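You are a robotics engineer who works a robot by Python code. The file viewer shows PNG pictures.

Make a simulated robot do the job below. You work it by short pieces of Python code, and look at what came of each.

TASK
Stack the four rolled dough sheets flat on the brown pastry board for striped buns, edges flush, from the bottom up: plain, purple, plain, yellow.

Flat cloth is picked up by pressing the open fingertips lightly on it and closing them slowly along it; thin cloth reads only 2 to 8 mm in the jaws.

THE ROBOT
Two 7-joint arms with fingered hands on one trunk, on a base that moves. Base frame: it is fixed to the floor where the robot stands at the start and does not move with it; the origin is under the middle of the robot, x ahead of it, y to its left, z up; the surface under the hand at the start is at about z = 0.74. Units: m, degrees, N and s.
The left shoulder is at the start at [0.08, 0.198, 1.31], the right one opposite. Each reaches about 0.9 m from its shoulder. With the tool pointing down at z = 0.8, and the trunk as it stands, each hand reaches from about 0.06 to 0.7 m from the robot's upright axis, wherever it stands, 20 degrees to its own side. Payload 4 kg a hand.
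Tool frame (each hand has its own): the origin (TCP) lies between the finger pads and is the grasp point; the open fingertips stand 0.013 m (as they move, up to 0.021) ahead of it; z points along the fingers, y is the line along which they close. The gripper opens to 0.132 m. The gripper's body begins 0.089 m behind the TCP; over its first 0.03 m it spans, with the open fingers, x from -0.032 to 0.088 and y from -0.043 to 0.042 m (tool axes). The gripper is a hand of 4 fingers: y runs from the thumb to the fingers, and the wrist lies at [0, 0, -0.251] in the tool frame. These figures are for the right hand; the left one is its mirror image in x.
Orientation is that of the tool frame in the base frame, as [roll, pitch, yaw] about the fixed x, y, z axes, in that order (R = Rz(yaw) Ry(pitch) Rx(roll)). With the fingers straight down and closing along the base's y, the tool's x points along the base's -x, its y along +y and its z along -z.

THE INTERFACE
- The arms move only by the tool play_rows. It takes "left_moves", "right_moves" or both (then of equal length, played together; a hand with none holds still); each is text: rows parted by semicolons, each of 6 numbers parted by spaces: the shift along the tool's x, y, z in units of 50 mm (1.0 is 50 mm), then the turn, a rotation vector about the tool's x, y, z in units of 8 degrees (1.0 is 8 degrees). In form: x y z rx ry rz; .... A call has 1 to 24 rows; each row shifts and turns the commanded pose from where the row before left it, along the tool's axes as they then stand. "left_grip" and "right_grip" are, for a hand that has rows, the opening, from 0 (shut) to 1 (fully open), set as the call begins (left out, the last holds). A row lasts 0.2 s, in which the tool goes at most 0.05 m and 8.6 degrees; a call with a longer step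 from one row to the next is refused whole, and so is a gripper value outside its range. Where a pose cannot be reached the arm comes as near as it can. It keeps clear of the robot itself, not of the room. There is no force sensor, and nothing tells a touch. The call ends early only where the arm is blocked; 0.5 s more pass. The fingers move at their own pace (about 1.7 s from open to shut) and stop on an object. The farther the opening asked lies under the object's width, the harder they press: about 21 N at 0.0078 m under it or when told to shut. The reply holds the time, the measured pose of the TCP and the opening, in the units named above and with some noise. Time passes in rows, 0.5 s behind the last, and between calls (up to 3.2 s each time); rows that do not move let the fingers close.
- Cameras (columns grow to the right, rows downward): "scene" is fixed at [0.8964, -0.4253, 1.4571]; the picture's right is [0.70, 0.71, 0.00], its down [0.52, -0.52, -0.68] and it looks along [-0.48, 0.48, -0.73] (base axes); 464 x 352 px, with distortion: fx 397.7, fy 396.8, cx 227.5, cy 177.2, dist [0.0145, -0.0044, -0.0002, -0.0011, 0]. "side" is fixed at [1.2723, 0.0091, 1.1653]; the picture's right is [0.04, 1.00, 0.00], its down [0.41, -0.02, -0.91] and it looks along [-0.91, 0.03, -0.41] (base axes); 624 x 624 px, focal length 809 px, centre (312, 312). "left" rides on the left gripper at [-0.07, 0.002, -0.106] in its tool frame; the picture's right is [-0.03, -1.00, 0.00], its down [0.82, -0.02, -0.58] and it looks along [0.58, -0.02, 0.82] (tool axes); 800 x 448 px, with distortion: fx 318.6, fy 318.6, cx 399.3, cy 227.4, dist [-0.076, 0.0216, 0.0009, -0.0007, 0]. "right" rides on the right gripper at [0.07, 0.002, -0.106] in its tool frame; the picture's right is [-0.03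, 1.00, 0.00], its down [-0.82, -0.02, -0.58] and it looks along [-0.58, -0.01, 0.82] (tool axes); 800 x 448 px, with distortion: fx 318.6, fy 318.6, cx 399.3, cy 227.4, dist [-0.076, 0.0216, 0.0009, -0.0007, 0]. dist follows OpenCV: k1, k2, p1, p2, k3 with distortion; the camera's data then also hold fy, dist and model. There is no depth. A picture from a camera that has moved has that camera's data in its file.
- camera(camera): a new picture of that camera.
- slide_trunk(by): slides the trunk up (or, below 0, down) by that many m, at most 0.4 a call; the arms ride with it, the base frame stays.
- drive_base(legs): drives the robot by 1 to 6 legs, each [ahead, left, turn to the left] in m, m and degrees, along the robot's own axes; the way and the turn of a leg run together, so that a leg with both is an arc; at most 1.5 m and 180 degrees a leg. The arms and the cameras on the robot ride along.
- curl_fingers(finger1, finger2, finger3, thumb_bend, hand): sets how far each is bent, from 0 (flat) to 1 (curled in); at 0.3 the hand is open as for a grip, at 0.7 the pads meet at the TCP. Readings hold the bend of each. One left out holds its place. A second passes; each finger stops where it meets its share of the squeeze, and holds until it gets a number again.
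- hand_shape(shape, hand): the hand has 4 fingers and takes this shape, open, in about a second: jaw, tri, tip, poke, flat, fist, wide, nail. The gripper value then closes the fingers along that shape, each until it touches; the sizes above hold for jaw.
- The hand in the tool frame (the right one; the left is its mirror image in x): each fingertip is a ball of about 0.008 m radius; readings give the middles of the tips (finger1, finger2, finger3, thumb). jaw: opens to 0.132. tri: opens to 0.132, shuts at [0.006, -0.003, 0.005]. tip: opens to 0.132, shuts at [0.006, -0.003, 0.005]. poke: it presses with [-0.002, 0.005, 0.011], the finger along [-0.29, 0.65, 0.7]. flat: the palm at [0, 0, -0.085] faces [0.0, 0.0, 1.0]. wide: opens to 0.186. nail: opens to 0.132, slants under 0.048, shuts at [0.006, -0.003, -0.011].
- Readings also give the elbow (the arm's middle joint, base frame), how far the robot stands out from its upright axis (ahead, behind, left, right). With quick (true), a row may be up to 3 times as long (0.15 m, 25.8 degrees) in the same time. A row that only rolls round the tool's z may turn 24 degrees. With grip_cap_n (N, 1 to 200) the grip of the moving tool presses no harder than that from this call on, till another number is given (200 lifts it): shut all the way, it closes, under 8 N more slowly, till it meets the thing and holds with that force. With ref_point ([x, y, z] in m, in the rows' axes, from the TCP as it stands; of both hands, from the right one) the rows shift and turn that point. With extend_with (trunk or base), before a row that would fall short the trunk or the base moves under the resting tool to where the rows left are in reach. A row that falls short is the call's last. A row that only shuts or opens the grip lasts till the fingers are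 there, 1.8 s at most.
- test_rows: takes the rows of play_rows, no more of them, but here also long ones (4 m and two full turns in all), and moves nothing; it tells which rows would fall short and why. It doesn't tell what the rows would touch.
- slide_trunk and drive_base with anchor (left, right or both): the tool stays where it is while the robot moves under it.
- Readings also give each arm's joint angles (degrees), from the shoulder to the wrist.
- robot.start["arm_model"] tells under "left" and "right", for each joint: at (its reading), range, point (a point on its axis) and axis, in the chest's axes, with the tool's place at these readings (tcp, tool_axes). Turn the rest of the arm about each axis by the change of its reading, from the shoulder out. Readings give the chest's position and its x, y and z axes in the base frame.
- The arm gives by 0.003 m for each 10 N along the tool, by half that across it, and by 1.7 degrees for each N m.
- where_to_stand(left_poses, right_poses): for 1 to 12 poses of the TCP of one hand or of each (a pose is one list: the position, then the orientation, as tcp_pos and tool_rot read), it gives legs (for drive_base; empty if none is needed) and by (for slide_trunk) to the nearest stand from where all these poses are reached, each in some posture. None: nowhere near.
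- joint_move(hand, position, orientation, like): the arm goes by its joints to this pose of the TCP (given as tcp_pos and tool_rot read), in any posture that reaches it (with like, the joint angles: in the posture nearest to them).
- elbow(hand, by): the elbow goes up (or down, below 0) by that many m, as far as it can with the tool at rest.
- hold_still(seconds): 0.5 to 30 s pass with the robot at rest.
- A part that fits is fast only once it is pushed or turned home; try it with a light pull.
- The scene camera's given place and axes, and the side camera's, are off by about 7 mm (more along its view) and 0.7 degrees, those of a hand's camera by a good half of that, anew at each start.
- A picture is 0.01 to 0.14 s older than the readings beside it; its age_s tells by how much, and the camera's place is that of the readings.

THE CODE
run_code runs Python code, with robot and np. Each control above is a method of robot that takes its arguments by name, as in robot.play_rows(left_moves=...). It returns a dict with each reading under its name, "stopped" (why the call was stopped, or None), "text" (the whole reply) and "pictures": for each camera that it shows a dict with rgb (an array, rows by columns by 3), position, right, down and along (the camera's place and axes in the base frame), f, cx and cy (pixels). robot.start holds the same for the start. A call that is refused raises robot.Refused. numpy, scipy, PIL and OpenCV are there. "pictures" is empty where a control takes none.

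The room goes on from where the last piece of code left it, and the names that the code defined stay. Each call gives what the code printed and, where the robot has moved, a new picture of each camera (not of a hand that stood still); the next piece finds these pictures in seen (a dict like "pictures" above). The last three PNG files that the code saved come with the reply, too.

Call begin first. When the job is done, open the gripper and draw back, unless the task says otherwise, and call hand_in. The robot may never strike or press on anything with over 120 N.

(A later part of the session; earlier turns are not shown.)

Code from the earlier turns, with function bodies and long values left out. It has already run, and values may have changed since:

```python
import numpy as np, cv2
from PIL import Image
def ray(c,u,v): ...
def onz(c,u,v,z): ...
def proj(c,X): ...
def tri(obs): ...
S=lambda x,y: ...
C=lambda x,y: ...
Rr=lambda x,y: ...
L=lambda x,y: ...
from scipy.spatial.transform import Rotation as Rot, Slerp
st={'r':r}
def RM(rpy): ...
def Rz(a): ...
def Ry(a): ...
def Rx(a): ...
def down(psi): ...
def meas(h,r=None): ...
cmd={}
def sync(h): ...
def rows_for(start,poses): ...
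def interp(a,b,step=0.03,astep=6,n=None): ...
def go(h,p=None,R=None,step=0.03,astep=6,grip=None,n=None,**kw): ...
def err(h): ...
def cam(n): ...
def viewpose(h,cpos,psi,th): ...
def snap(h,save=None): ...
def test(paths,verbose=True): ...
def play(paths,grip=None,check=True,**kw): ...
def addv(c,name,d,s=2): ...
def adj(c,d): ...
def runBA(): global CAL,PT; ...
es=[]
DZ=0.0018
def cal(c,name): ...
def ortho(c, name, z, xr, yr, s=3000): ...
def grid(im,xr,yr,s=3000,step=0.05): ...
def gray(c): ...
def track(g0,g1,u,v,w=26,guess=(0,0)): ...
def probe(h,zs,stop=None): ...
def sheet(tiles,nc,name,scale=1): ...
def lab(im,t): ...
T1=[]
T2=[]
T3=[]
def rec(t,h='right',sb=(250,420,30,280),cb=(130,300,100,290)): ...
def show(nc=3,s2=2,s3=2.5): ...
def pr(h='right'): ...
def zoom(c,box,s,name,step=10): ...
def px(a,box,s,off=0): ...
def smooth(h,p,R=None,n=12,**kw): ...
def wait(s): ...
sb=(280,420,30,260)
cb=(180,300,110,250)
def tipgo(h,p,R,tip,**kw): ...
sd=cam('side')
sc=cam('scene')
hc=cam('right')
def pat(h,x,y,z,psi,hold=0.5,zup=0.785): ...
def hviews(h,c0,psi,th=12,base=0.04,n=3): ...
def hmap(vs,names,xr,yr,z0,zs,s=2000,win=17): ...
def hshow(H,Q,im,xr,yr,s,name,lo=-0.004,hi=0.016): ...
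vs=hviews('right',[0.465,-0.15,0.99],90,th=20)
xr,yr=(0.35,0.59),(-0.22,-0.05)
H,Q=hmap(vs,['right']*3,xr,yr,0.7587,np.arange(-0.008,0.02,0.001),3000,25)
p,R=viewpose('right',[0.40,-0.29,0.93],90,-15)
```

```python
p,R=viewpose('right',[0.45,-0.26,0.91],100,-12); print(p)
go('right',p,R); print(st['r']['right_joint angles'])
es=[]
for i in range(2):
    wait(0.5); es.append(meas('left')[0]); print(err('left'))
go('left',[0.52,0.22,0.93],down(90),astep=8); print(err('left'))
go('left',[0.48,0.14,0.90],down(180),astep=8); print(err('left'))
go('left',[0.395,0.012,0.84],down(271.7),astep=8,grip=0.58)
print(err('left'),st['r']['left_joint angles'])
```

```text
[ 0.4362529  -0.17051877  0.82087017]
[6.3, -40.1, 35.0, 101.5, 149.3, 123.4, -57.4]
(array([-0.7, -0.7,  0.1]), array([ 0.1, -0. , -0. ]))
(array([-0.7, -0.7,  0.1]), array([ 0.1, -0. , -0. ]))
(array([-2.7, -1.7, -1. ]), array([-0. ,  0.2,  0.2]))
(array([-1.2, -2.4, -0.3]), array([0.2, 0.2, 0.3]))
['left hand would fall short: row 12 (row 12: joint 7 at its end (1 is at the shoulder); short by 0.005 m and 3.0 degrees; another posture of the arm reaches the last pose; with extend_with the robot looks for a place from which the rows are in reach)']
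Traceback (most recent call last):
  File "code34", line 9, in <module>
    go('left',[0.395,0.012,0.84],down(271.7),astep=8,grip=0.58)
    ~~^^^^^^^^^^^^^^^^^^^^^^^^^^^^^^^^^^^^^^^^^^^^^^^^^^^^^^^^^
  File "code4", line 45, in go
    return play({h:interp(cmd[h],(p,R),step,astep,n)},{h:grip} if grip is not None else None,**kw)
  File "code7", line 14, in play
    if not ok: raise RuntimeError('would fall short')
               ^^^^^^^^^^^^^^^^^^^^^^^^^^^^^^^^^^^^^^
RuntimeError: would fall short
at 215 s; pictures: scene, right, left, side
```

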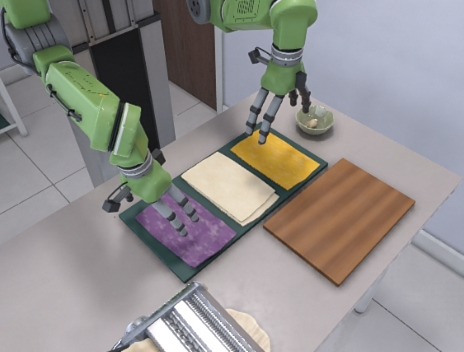

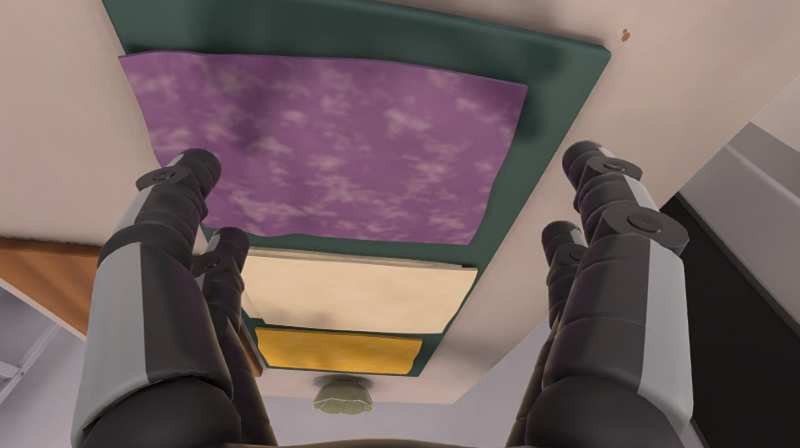

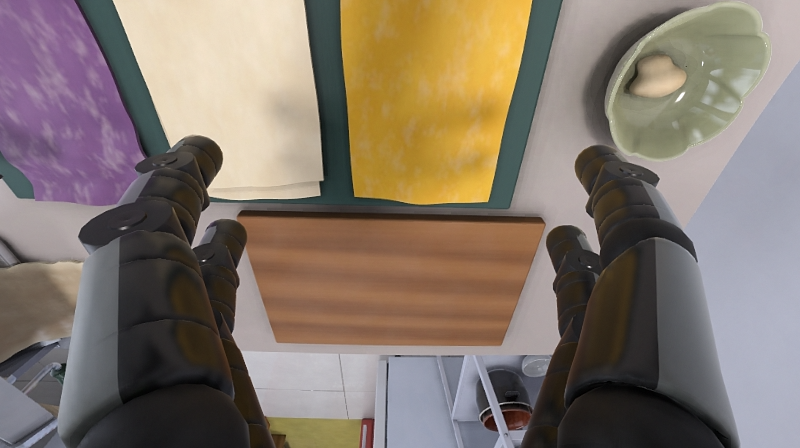

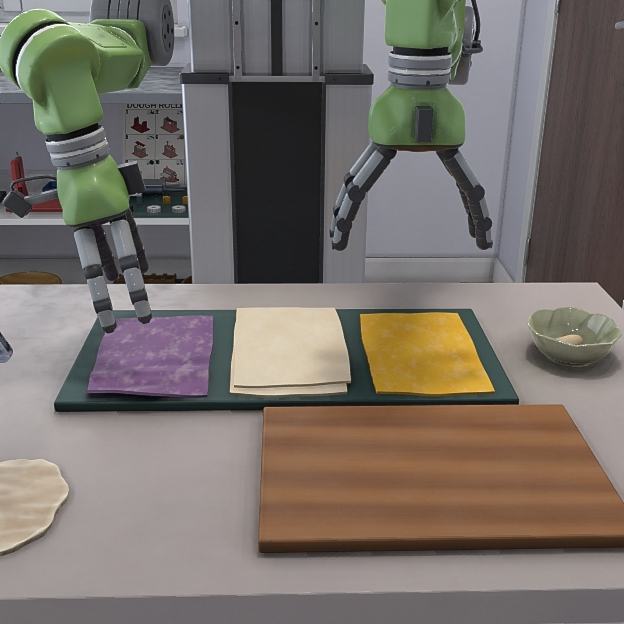

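```python
cmd['left']=(cmd['left'][0]+np.array([-.0013,-.0014,-.0003]),Rot.from_rotvec([.1,.1,.15],degrees=True).as_matrix()@cmd['left'][1])
go('left',[0.402,0.012,0.83],down(91.7),astep=8,grip=0.58)
go('left',[0.402,0.012,0.795],step=0.012); wait(0.5)
print(err('left'),st['r']['left_joint angles']); pr('left')
c=cam('left'); im=np.ascontiguousarray(c['rgb']).copy()
p,R=meas('left')
for t in st['r']['left_fingertips']:
    X=p+R@np.array(t); print(X.round(4)); X[2]=0.7614
    u,v=proj(cal(c,'left'),X)[0]; cv2.circle(im,(int(u),int(v)),3,(0,255,0),-1)
for k in ['pl_n-','pl_n+','pl_f-','pl_f+','pu_n+']:
    u,v=proj(cal(c,'left'),PT[k]+[0,0,DZ])[0]; cv2.circle(im,(int(u),int(v)),3,(255,0,0),-1)
Image.fromarray(im).resize((1600,896)).save('a.png')
zoom(cam('right'),(250,210,560,360),5,'b.png',20)
```

```text
(array([ 0.6, -1.8,  0.9]), array([ 0.01, -0.2 , -0.1 ])) [-46.3, -23.6, 17.7, 102.7, 139.4, 119.3, 7.4]
[0.402 0.012 0.795] 0.0756 [ 0.6 -1.8  0.9] [[0.0454, 0.0467, -0.0462, -0.047], [0.0055, 0.0051, 0.0047, 0.005]]
[0.3567 0.0267 0.7902]
[ 0.3564 -0.0091  0.7906]
[ 0.4493 -0.0063  0.7914]
[0.4491 0.0302 0.7911]
at 219 s; pictures: scene, left, side, a.png, b.png
```

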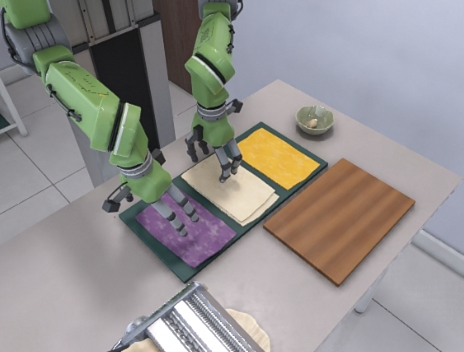

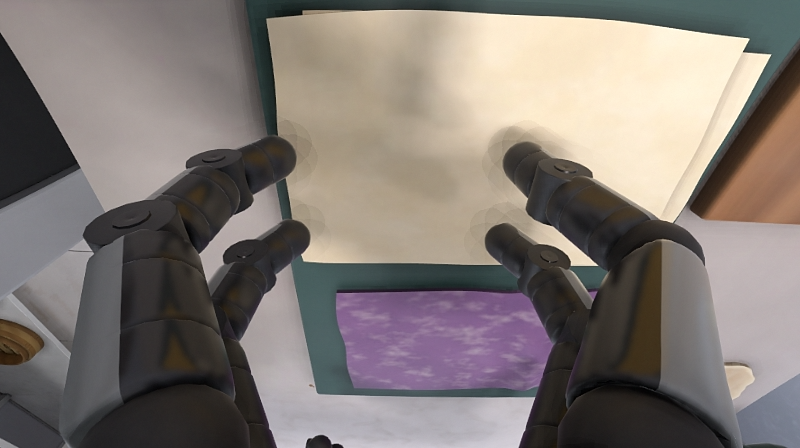

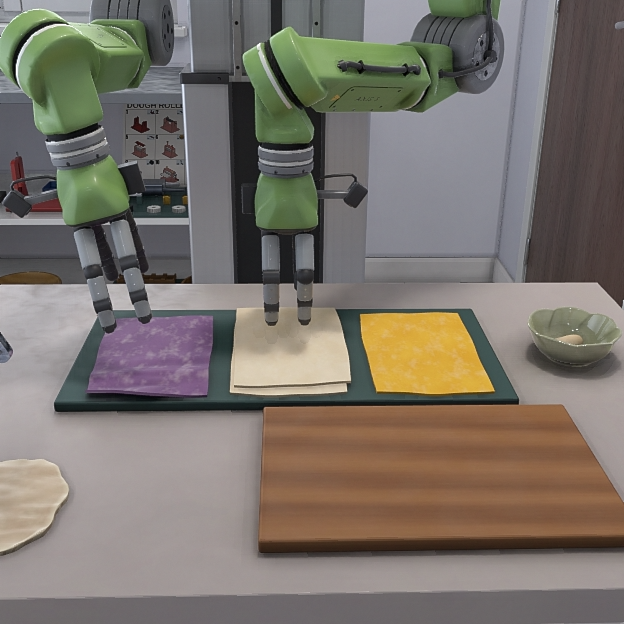

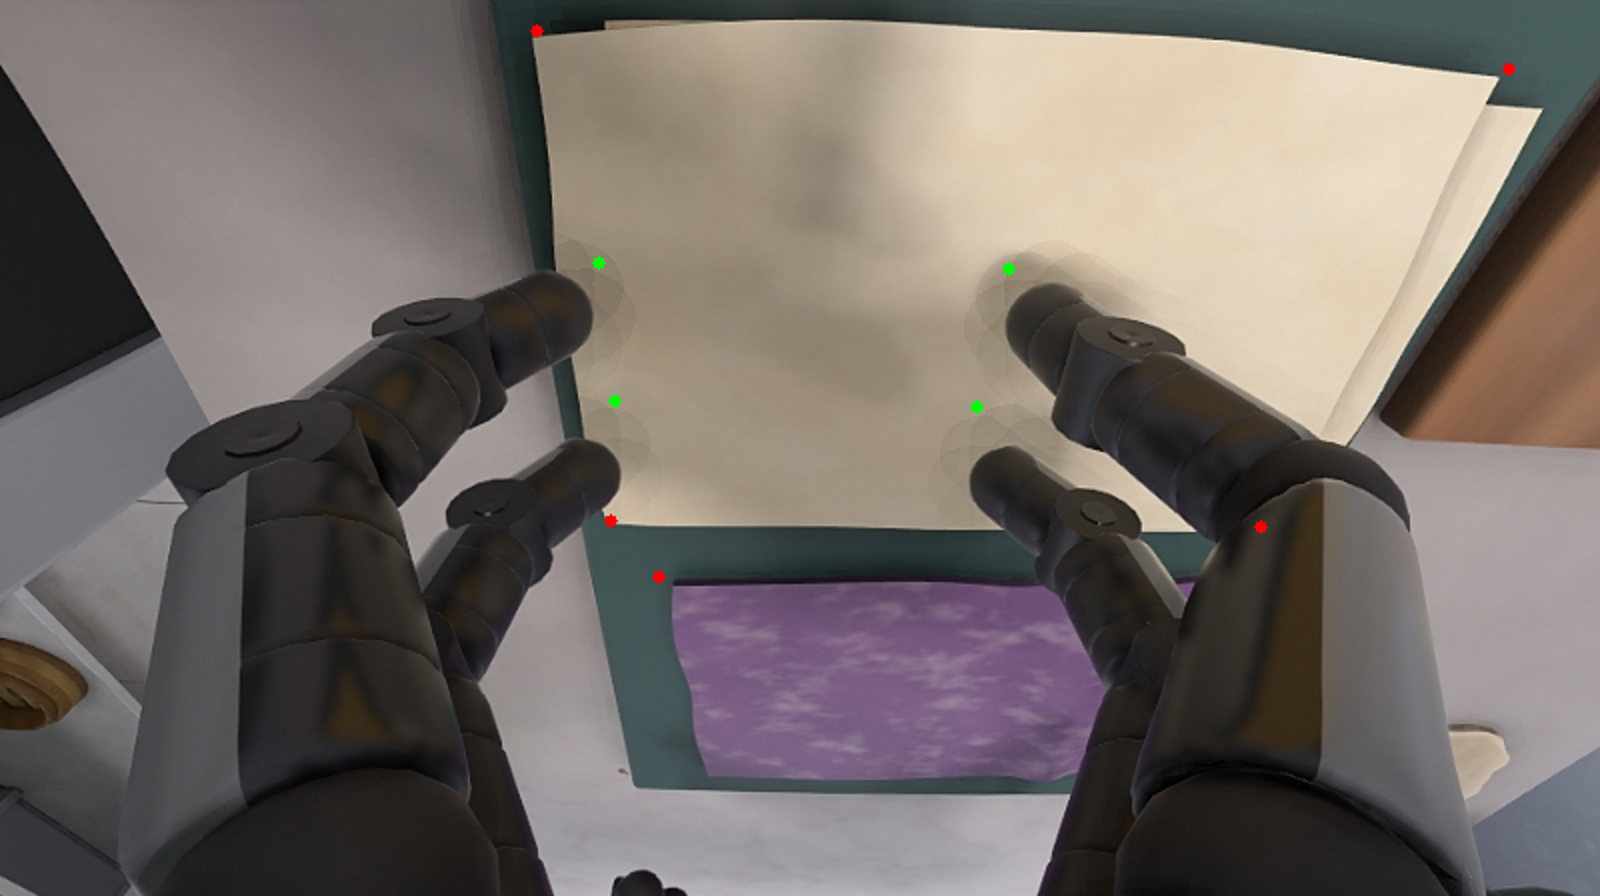

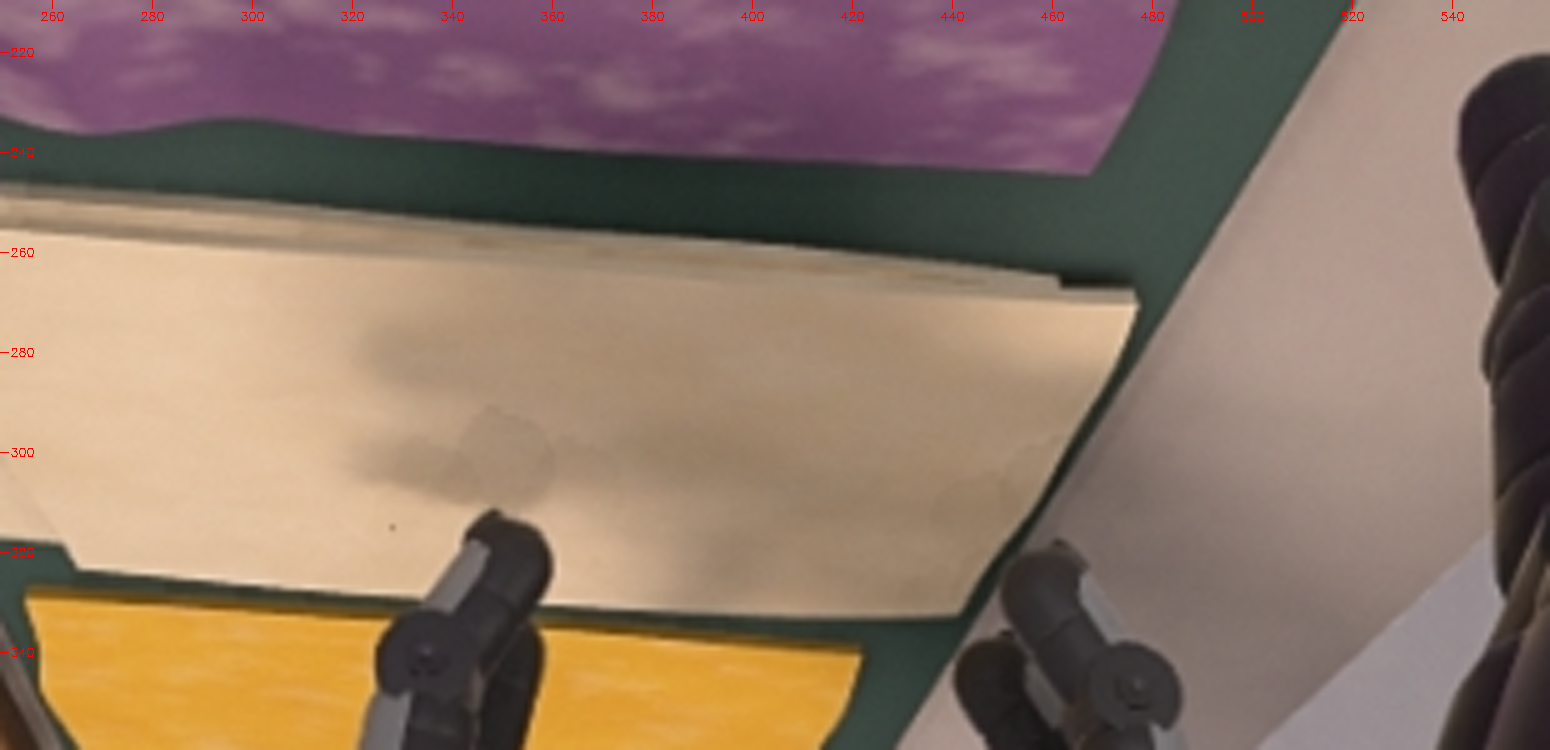

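```python
Rp=down(91.7)@Rx(0.8); print(Rp@[0,.046,.005],Rp@[0,-.046,.005])
go('left',[0.402,0.013,0.779],Rp,step=0.008)
o=probe('left',np.arange(0.777,0.766,-0.001),stop=1.6)
zoom(cam('right'),(250,210,560,360),5,'b.png',20); pr('left')
```

```text
[-0.04590549 -0.00136244 -0.00564177] [ 0.04604505  0.00136659 -0.00435725]
z 0.7770 lag -0.27 side 0.63 [ 0.2  0.2 -0.1] 0.0756
z 0.7760 lag 0.63 side -0.09 [-0.6 -0.3  0.5] 0.0756
z 0.7750 lag 0.03 side -0.20 [-0.4 -0.5 -0.4] 0.0756
z 0.7740 lag -0.21 side 0.38 [ 0.9 -0.2 -0.8] 0.0756
z 0.7730 lag 0.54 side 0.26 [ 1.3 -0.4  0. ] 0.0756
z 0.7720 lag 0.05 side -0.08 [0.2 0.5 0.3] 0.0756
z 0.7710 lag -0.10 side 0.03 [ 0.7 -0.8  0.6] 0.0757
z 0.7700 lag 0.33 side -0.02 [-0.1 -0.8  1.1] 0.0759
z 0.7690 lag 0.79 side 0.07 [ 0.  -0.8  1.3] 0.0754
z 0.7680 lag 1.84 side 0.37 [ 0.  -0.9  2.2] 0.0762
[0.402 0.013 0.768] 0.0762 [ 0.  -0.9  2.2] [[0.0454, 0.0467, -0.0464, -0.0457], [0.0055, 0.0051, 0.005, 0.0048]]
at 225 s; pictures: scene, left, side, b.png
```

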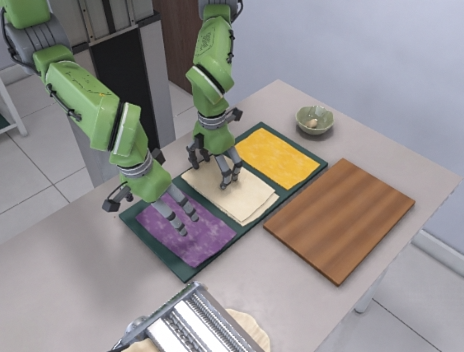

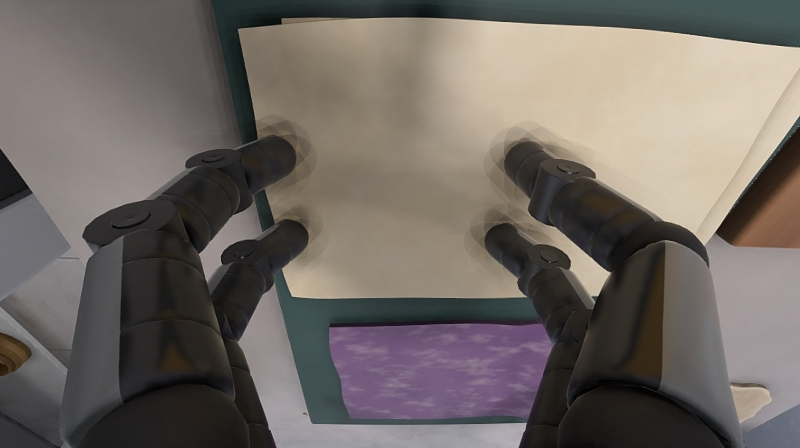

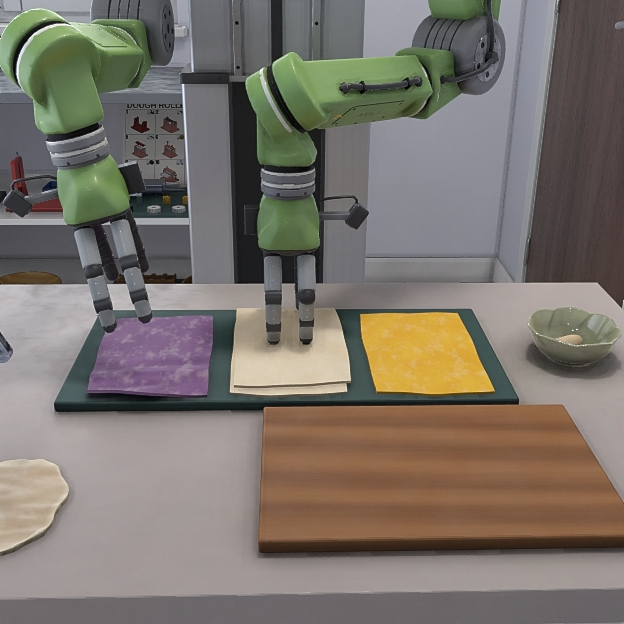

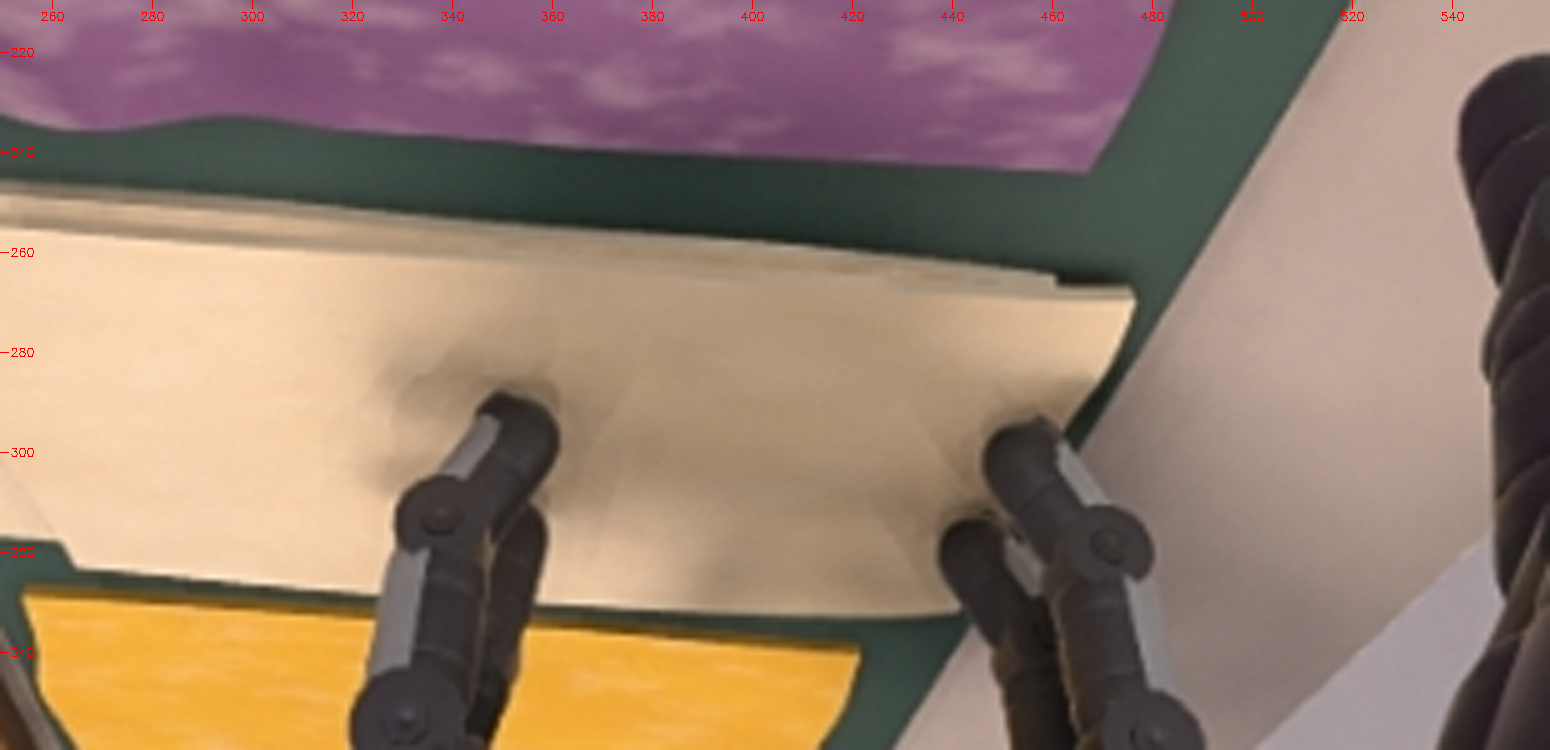

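```python
def rec2(t,ob=(210,360,230,540),sb=(280,420,190,400)):
    T1.append(lab(cam('left')['rgb'][0:400,150:800],t)); T2.append(lab(cam('right')['rgb'][ob[0]:ob[1],ob[2]:ob[3]][::-1,::-1],t)); T3.append(lab(cam('side')['rgb'][sb[0]:sb[1],sb[2]:sb[3]],t))
go('left',[0.402,0.013,0.7675],check=False)
for g in [0.52,0.46]:
    go('left',grip=g,n=2,check=False); pr('left'); rec2(g)
show(2,2.5,3)
```

```text
[0.402  0.013  0.7675] 0.0269 [ 1.3 -0.9  1.1] [[0.014, 0.0154, -0.0135, -0.0184], [0.0026, 0.003, 0.0037, 0.0021]]
[0.402  0.013  0.7675] 0.0463 [ 1.7 -1.1  1.9] [[0.0229, 0.023, -0.0263, -0.031], [0.0028, 0.003, 0.0033, 0.0036]]
at 228 s; pictures: scene, left, side, a.png, b.png, c.png
```

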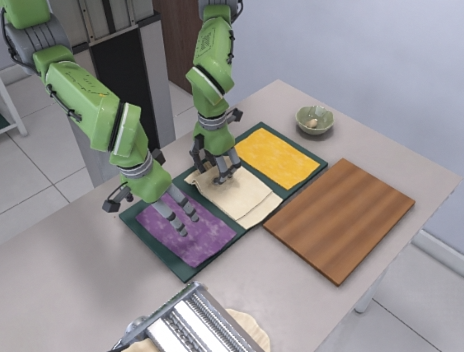

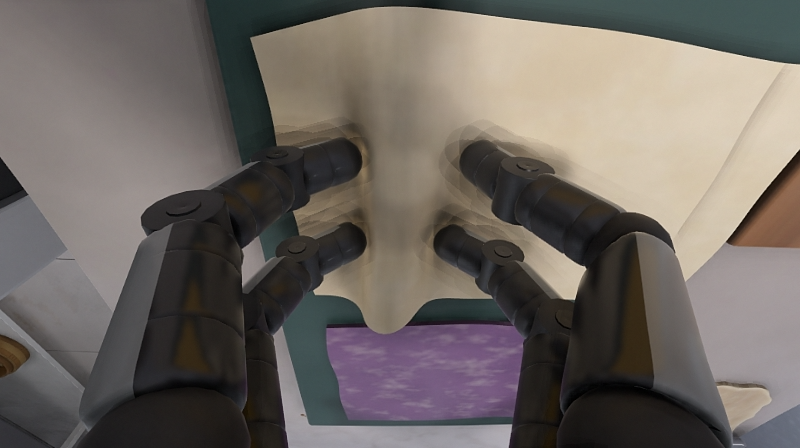

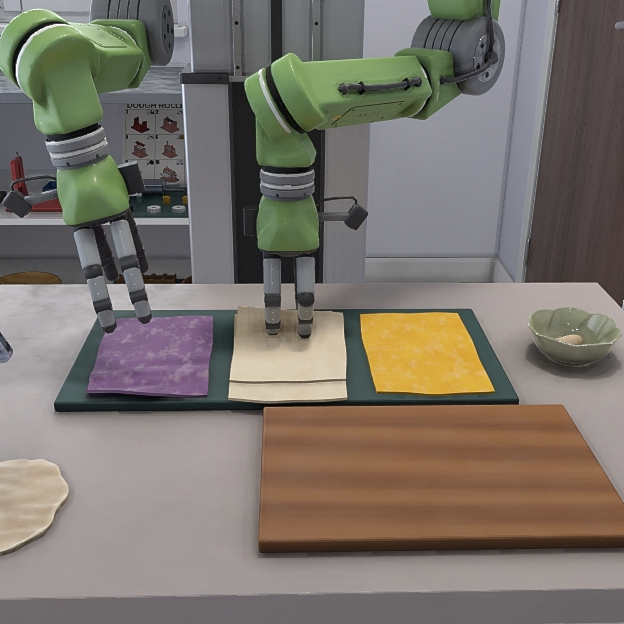

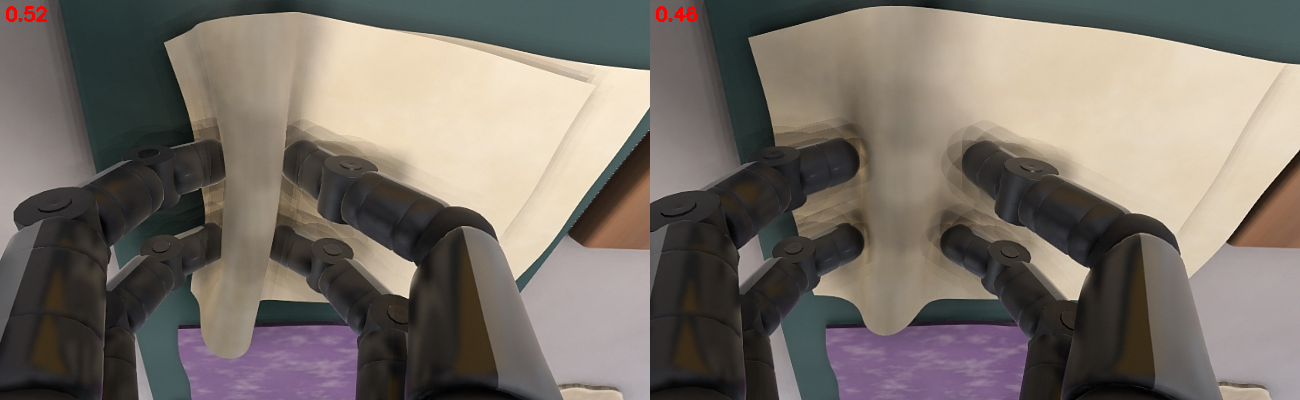

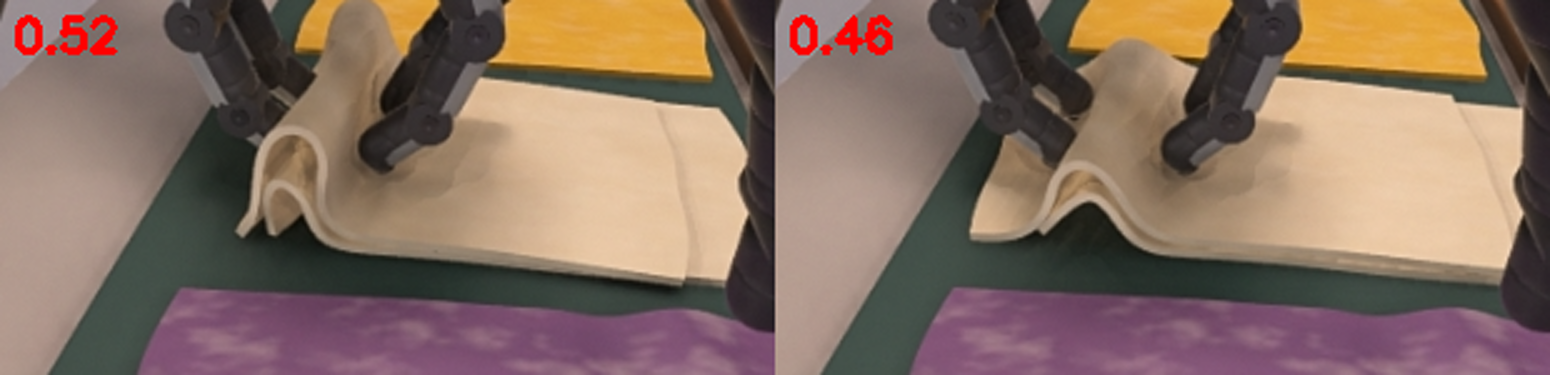

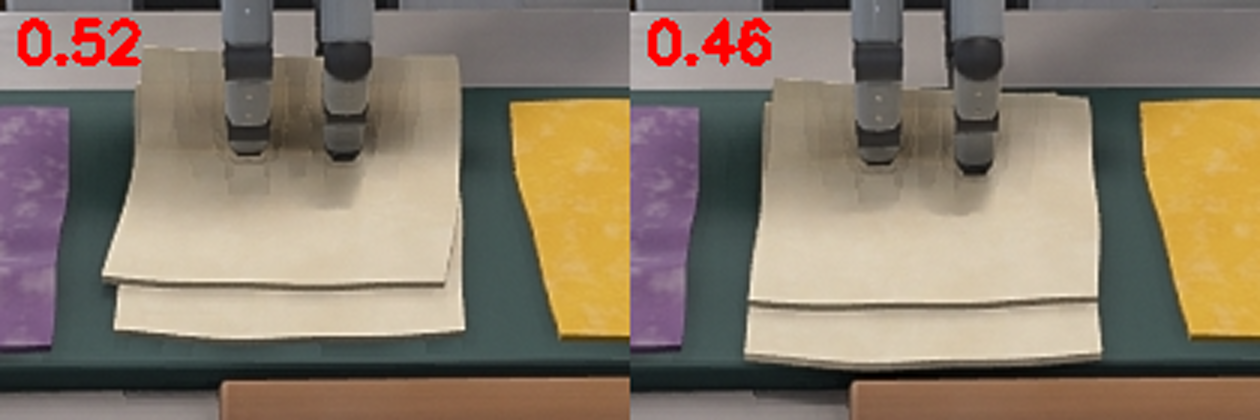

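```python
hc=cam('right'); sd=cam('side'); lc=cam('left')
# rectify the right view onto the vertical plane of the sheets' -y edge
def vplane(c,name,y,xr,zr,s=6000):
    xs=np.arange(xr[0],xr[1],1/s); zs_=np.arange(zr[1],zr[0],-1/s)
    Zz,X=np.meshgrid(zs_,xs,indexing='ij'); uv=proj(cal(c,name),np.stack([X,np.full_like(X,y),Zz],-1).reshape(-1,3)).astype(np.float32).reshape(*X.shape,2)
    im=cv2.remap(np.ascontiguousarray(c['rgb']),uv[...,0],uv[...,1],cv2.INTER_CUBIC)
    for x in np.arange(np.ceil(xr[0]*100)/100,xr[1],0.01):
        u=int((x-xr[0])*s); cv2.line(im,(u,im.shape[0]-12),(u,im.shape[0]),(255,0,0),1); cv2.putText(im,'%.2f'%x,(u-16,im.shape[0]-16),0,0.45,(255,0,0),1)
    for z in np.arange(np.ceil(zr[0]*100)/100,zr[1],0.01):
        v=int((zr[1]-z)*s); cv2.line(im,(0,v),(12,v),(255,0,0),1); cv2.putText(im,'%.2f'%z,(14,v+4),0,0.45,(255,0,0),1)
    return im
Image.fromarray(vplane(hc,'right',-0.05,(0.32,0.58),(0.735,0.81))).save('a.png')
xr,yr=(0.33,0.60),(-0.09,0.11)
Image.fromarray(np.hstack([grid(ortho(sd,'side',0.759,xr,yr,3000),xr,yr,3000),grid(ortho(lc,'left',0.759,xr,yr,3000),xr,yr,3000)])).save('b.png')
```

```text
at 228 s; pictures: a.png, b.png
```

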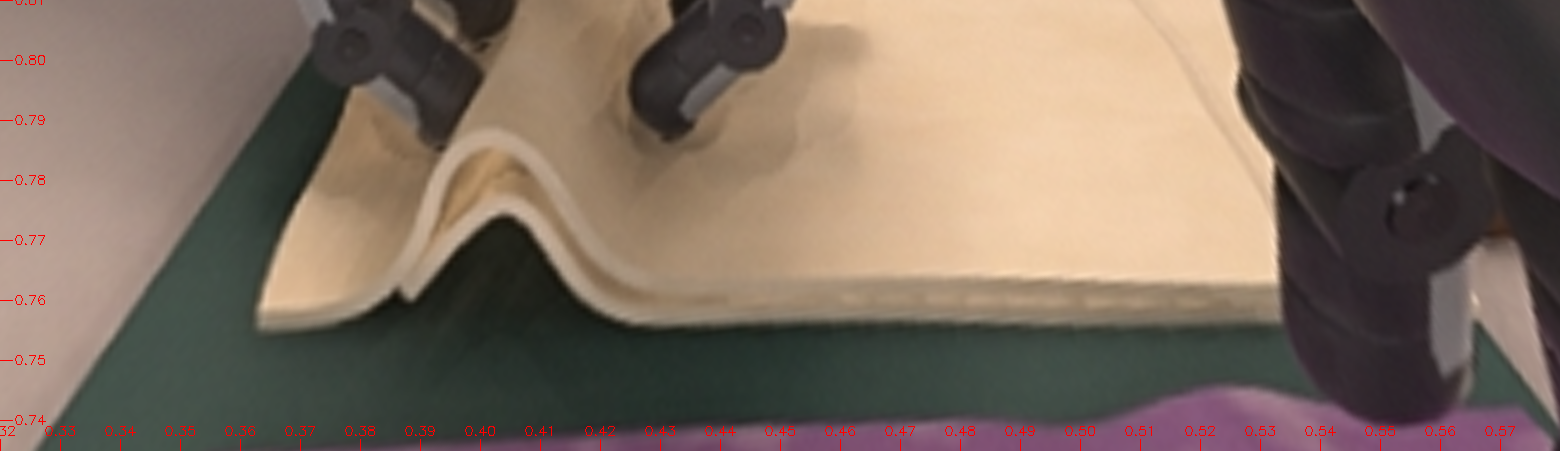

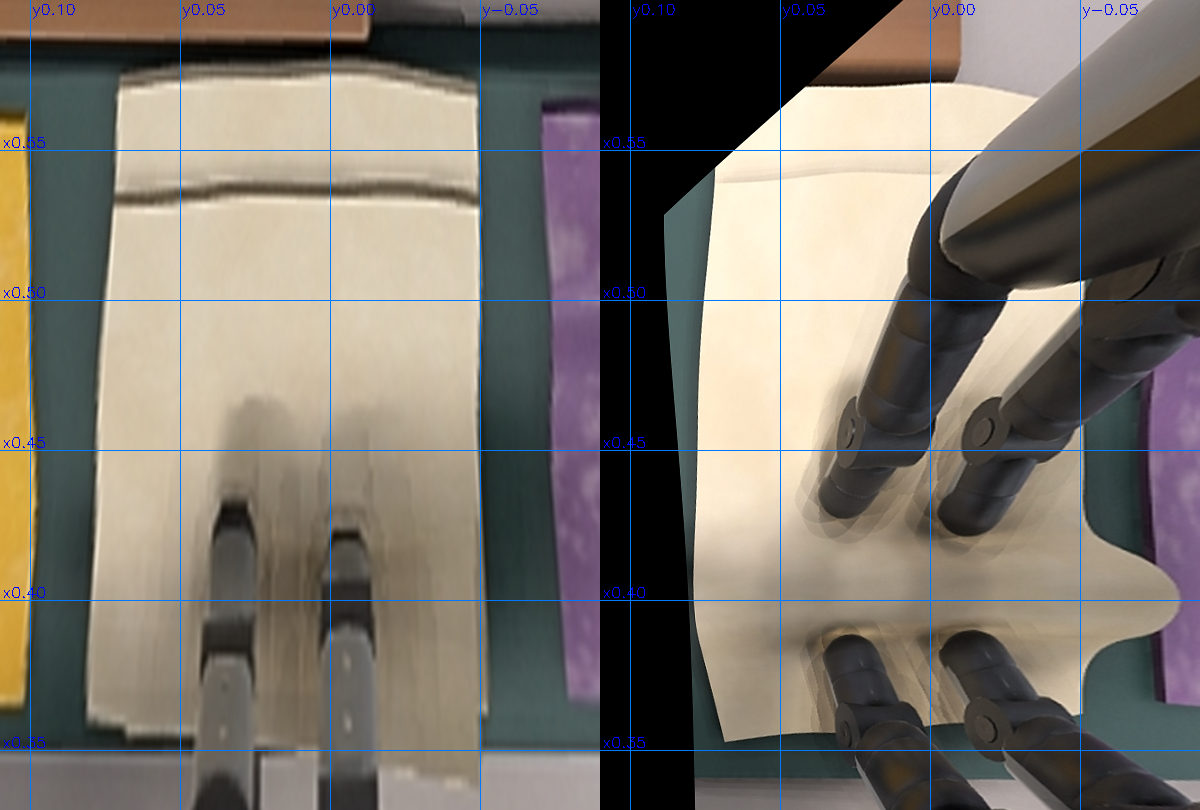

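```python
for x in [0.397,0.392]:
    go('left',[x,0.013,0.768],step=0.0025,check=False); pr('left'); rec2(x)
show(2,2.5,3)
```

```text
[0.397 0.013 0.768] 0.041 [ 2.4 -0.4  1.1] [[0.0248, 0.0249, -0.0263, -0.0304], [0.0057, 0.0055, 0.0049, 0.005]]
[0.392 0.013 0.768] 0.0417 [ 3.3 -1.7  2.4] [[0.0248, 0.0249, -0.0298, -0.0304], [0.0057, 0.0055, 0.0056, 0.005]]
at 230 s; pictures: scene, left, side, a.png, b.png, c.png
```

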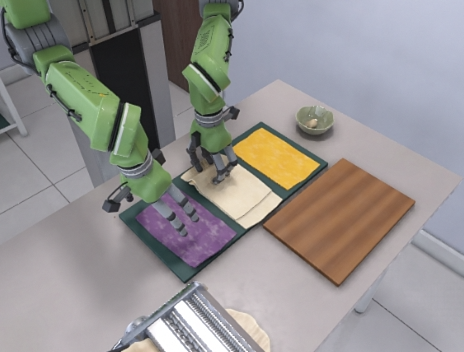

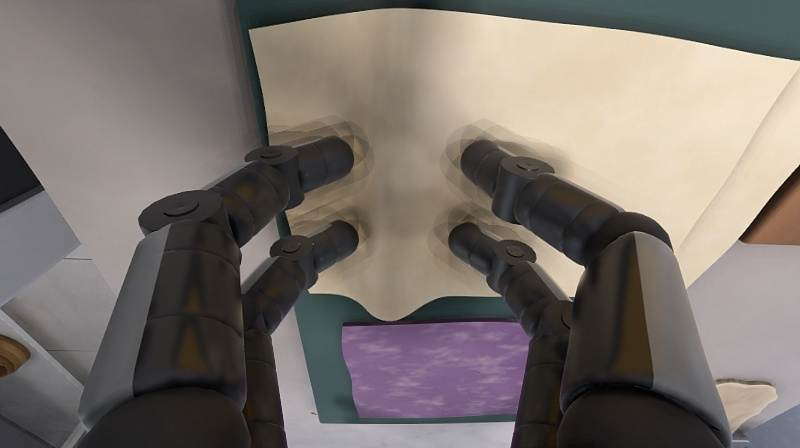

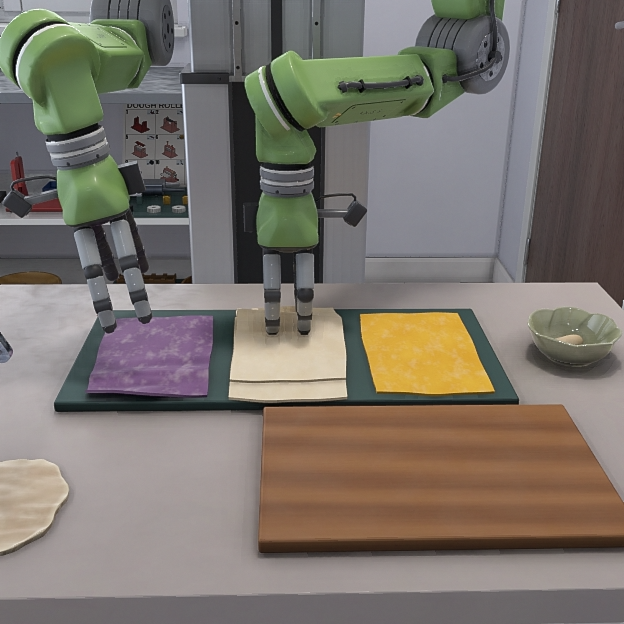

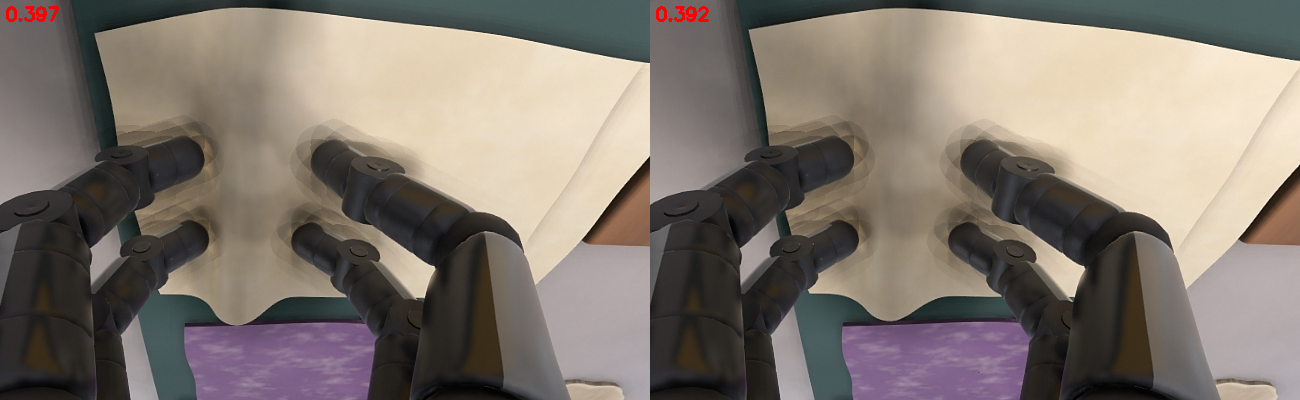

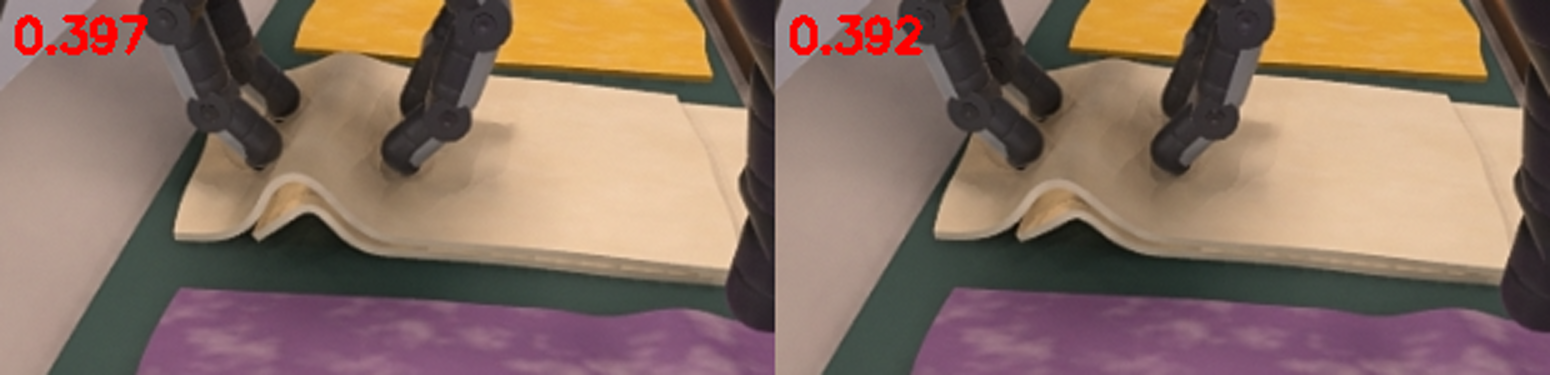

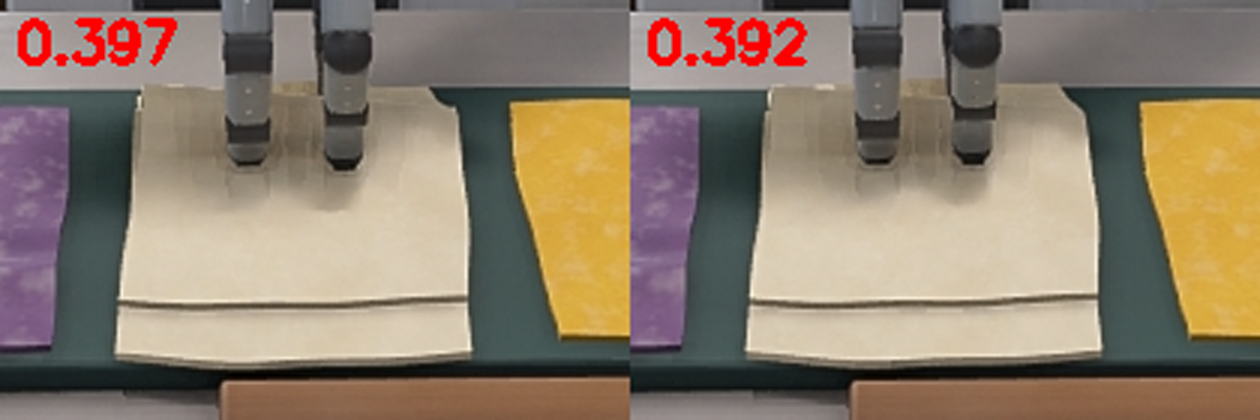

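```python
tipL=np.array([0,0.0255,0.005])
p,R=cmd['left']; t0=p+R@tipL; print(t0)
go('left',p+[0.002,0,0.02],step=0.005)
Rt=down(90)@Rx(18); print(Rt@tipL,Rt@(tipL*[1,-1,1]))
tipgo('left',[0.372,0.012,0.782],Rt,tipL,step=0.01); pr('left')
tipgo('left',[0.372,0.012,0.7625],Rt,tipL,step=0.004); pr('left'); rec2('down')
for x in [0.364,0.355,0.346]:
    tipgo('left',[x,0.012,0.7625],Rt,tipL,step=0.003); pr('left'); rec2(x)
show(2,2.5,3)
```

```text
[0.36658349 0.01224566 0.76264445]
[-2.27068562e-02  5.04193491e-18 -1.26352159e-02] [ 2.57970261e-02 -5.72809048e-18  3.12465078e-03]
[0.3947 0.012  0.7946] 0.0603 [ 1.7 -0.8  1. ] [[0.0378, 0.037, -0.0376, -0.0376], [0.0049, 0.0052, 0.0051, 0.0056]]
[0.3947 0.012  0.7751] 0.0597 [-1.6 -0.2  2.5] [[0.0359, 0.0361, -0.0376, -0.0376], [0.0052, 0.0048, 0.0051, 0.0056]]
[0.3867 0.012  0.7751] 0.0582 [ 4.2 -0.2  2.5] [[0.0353, 0.0341, -0.0376, -0.0376], [0.0052, 0.0052, 0.0051, 0.0056]]
[0.3777 0.012  0.7751] 0.0603 [ 3.3 -3.   3.8] [[0.0388, 0.0387, -0.0376, -0.0376], [0.0052, 0.005, 0.0051, 0.0056]]
[0.3687 0.012  0.7751] 0.0628 [-1.   1.1 -1.2] [[0.0409, 0.0411, -0.0376, -0.0376], [0.0047, 0.0053, 0.0051, 0.0056]]
at 239 s; pictures: scene, left, side, a.png, b.png, c.png
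```

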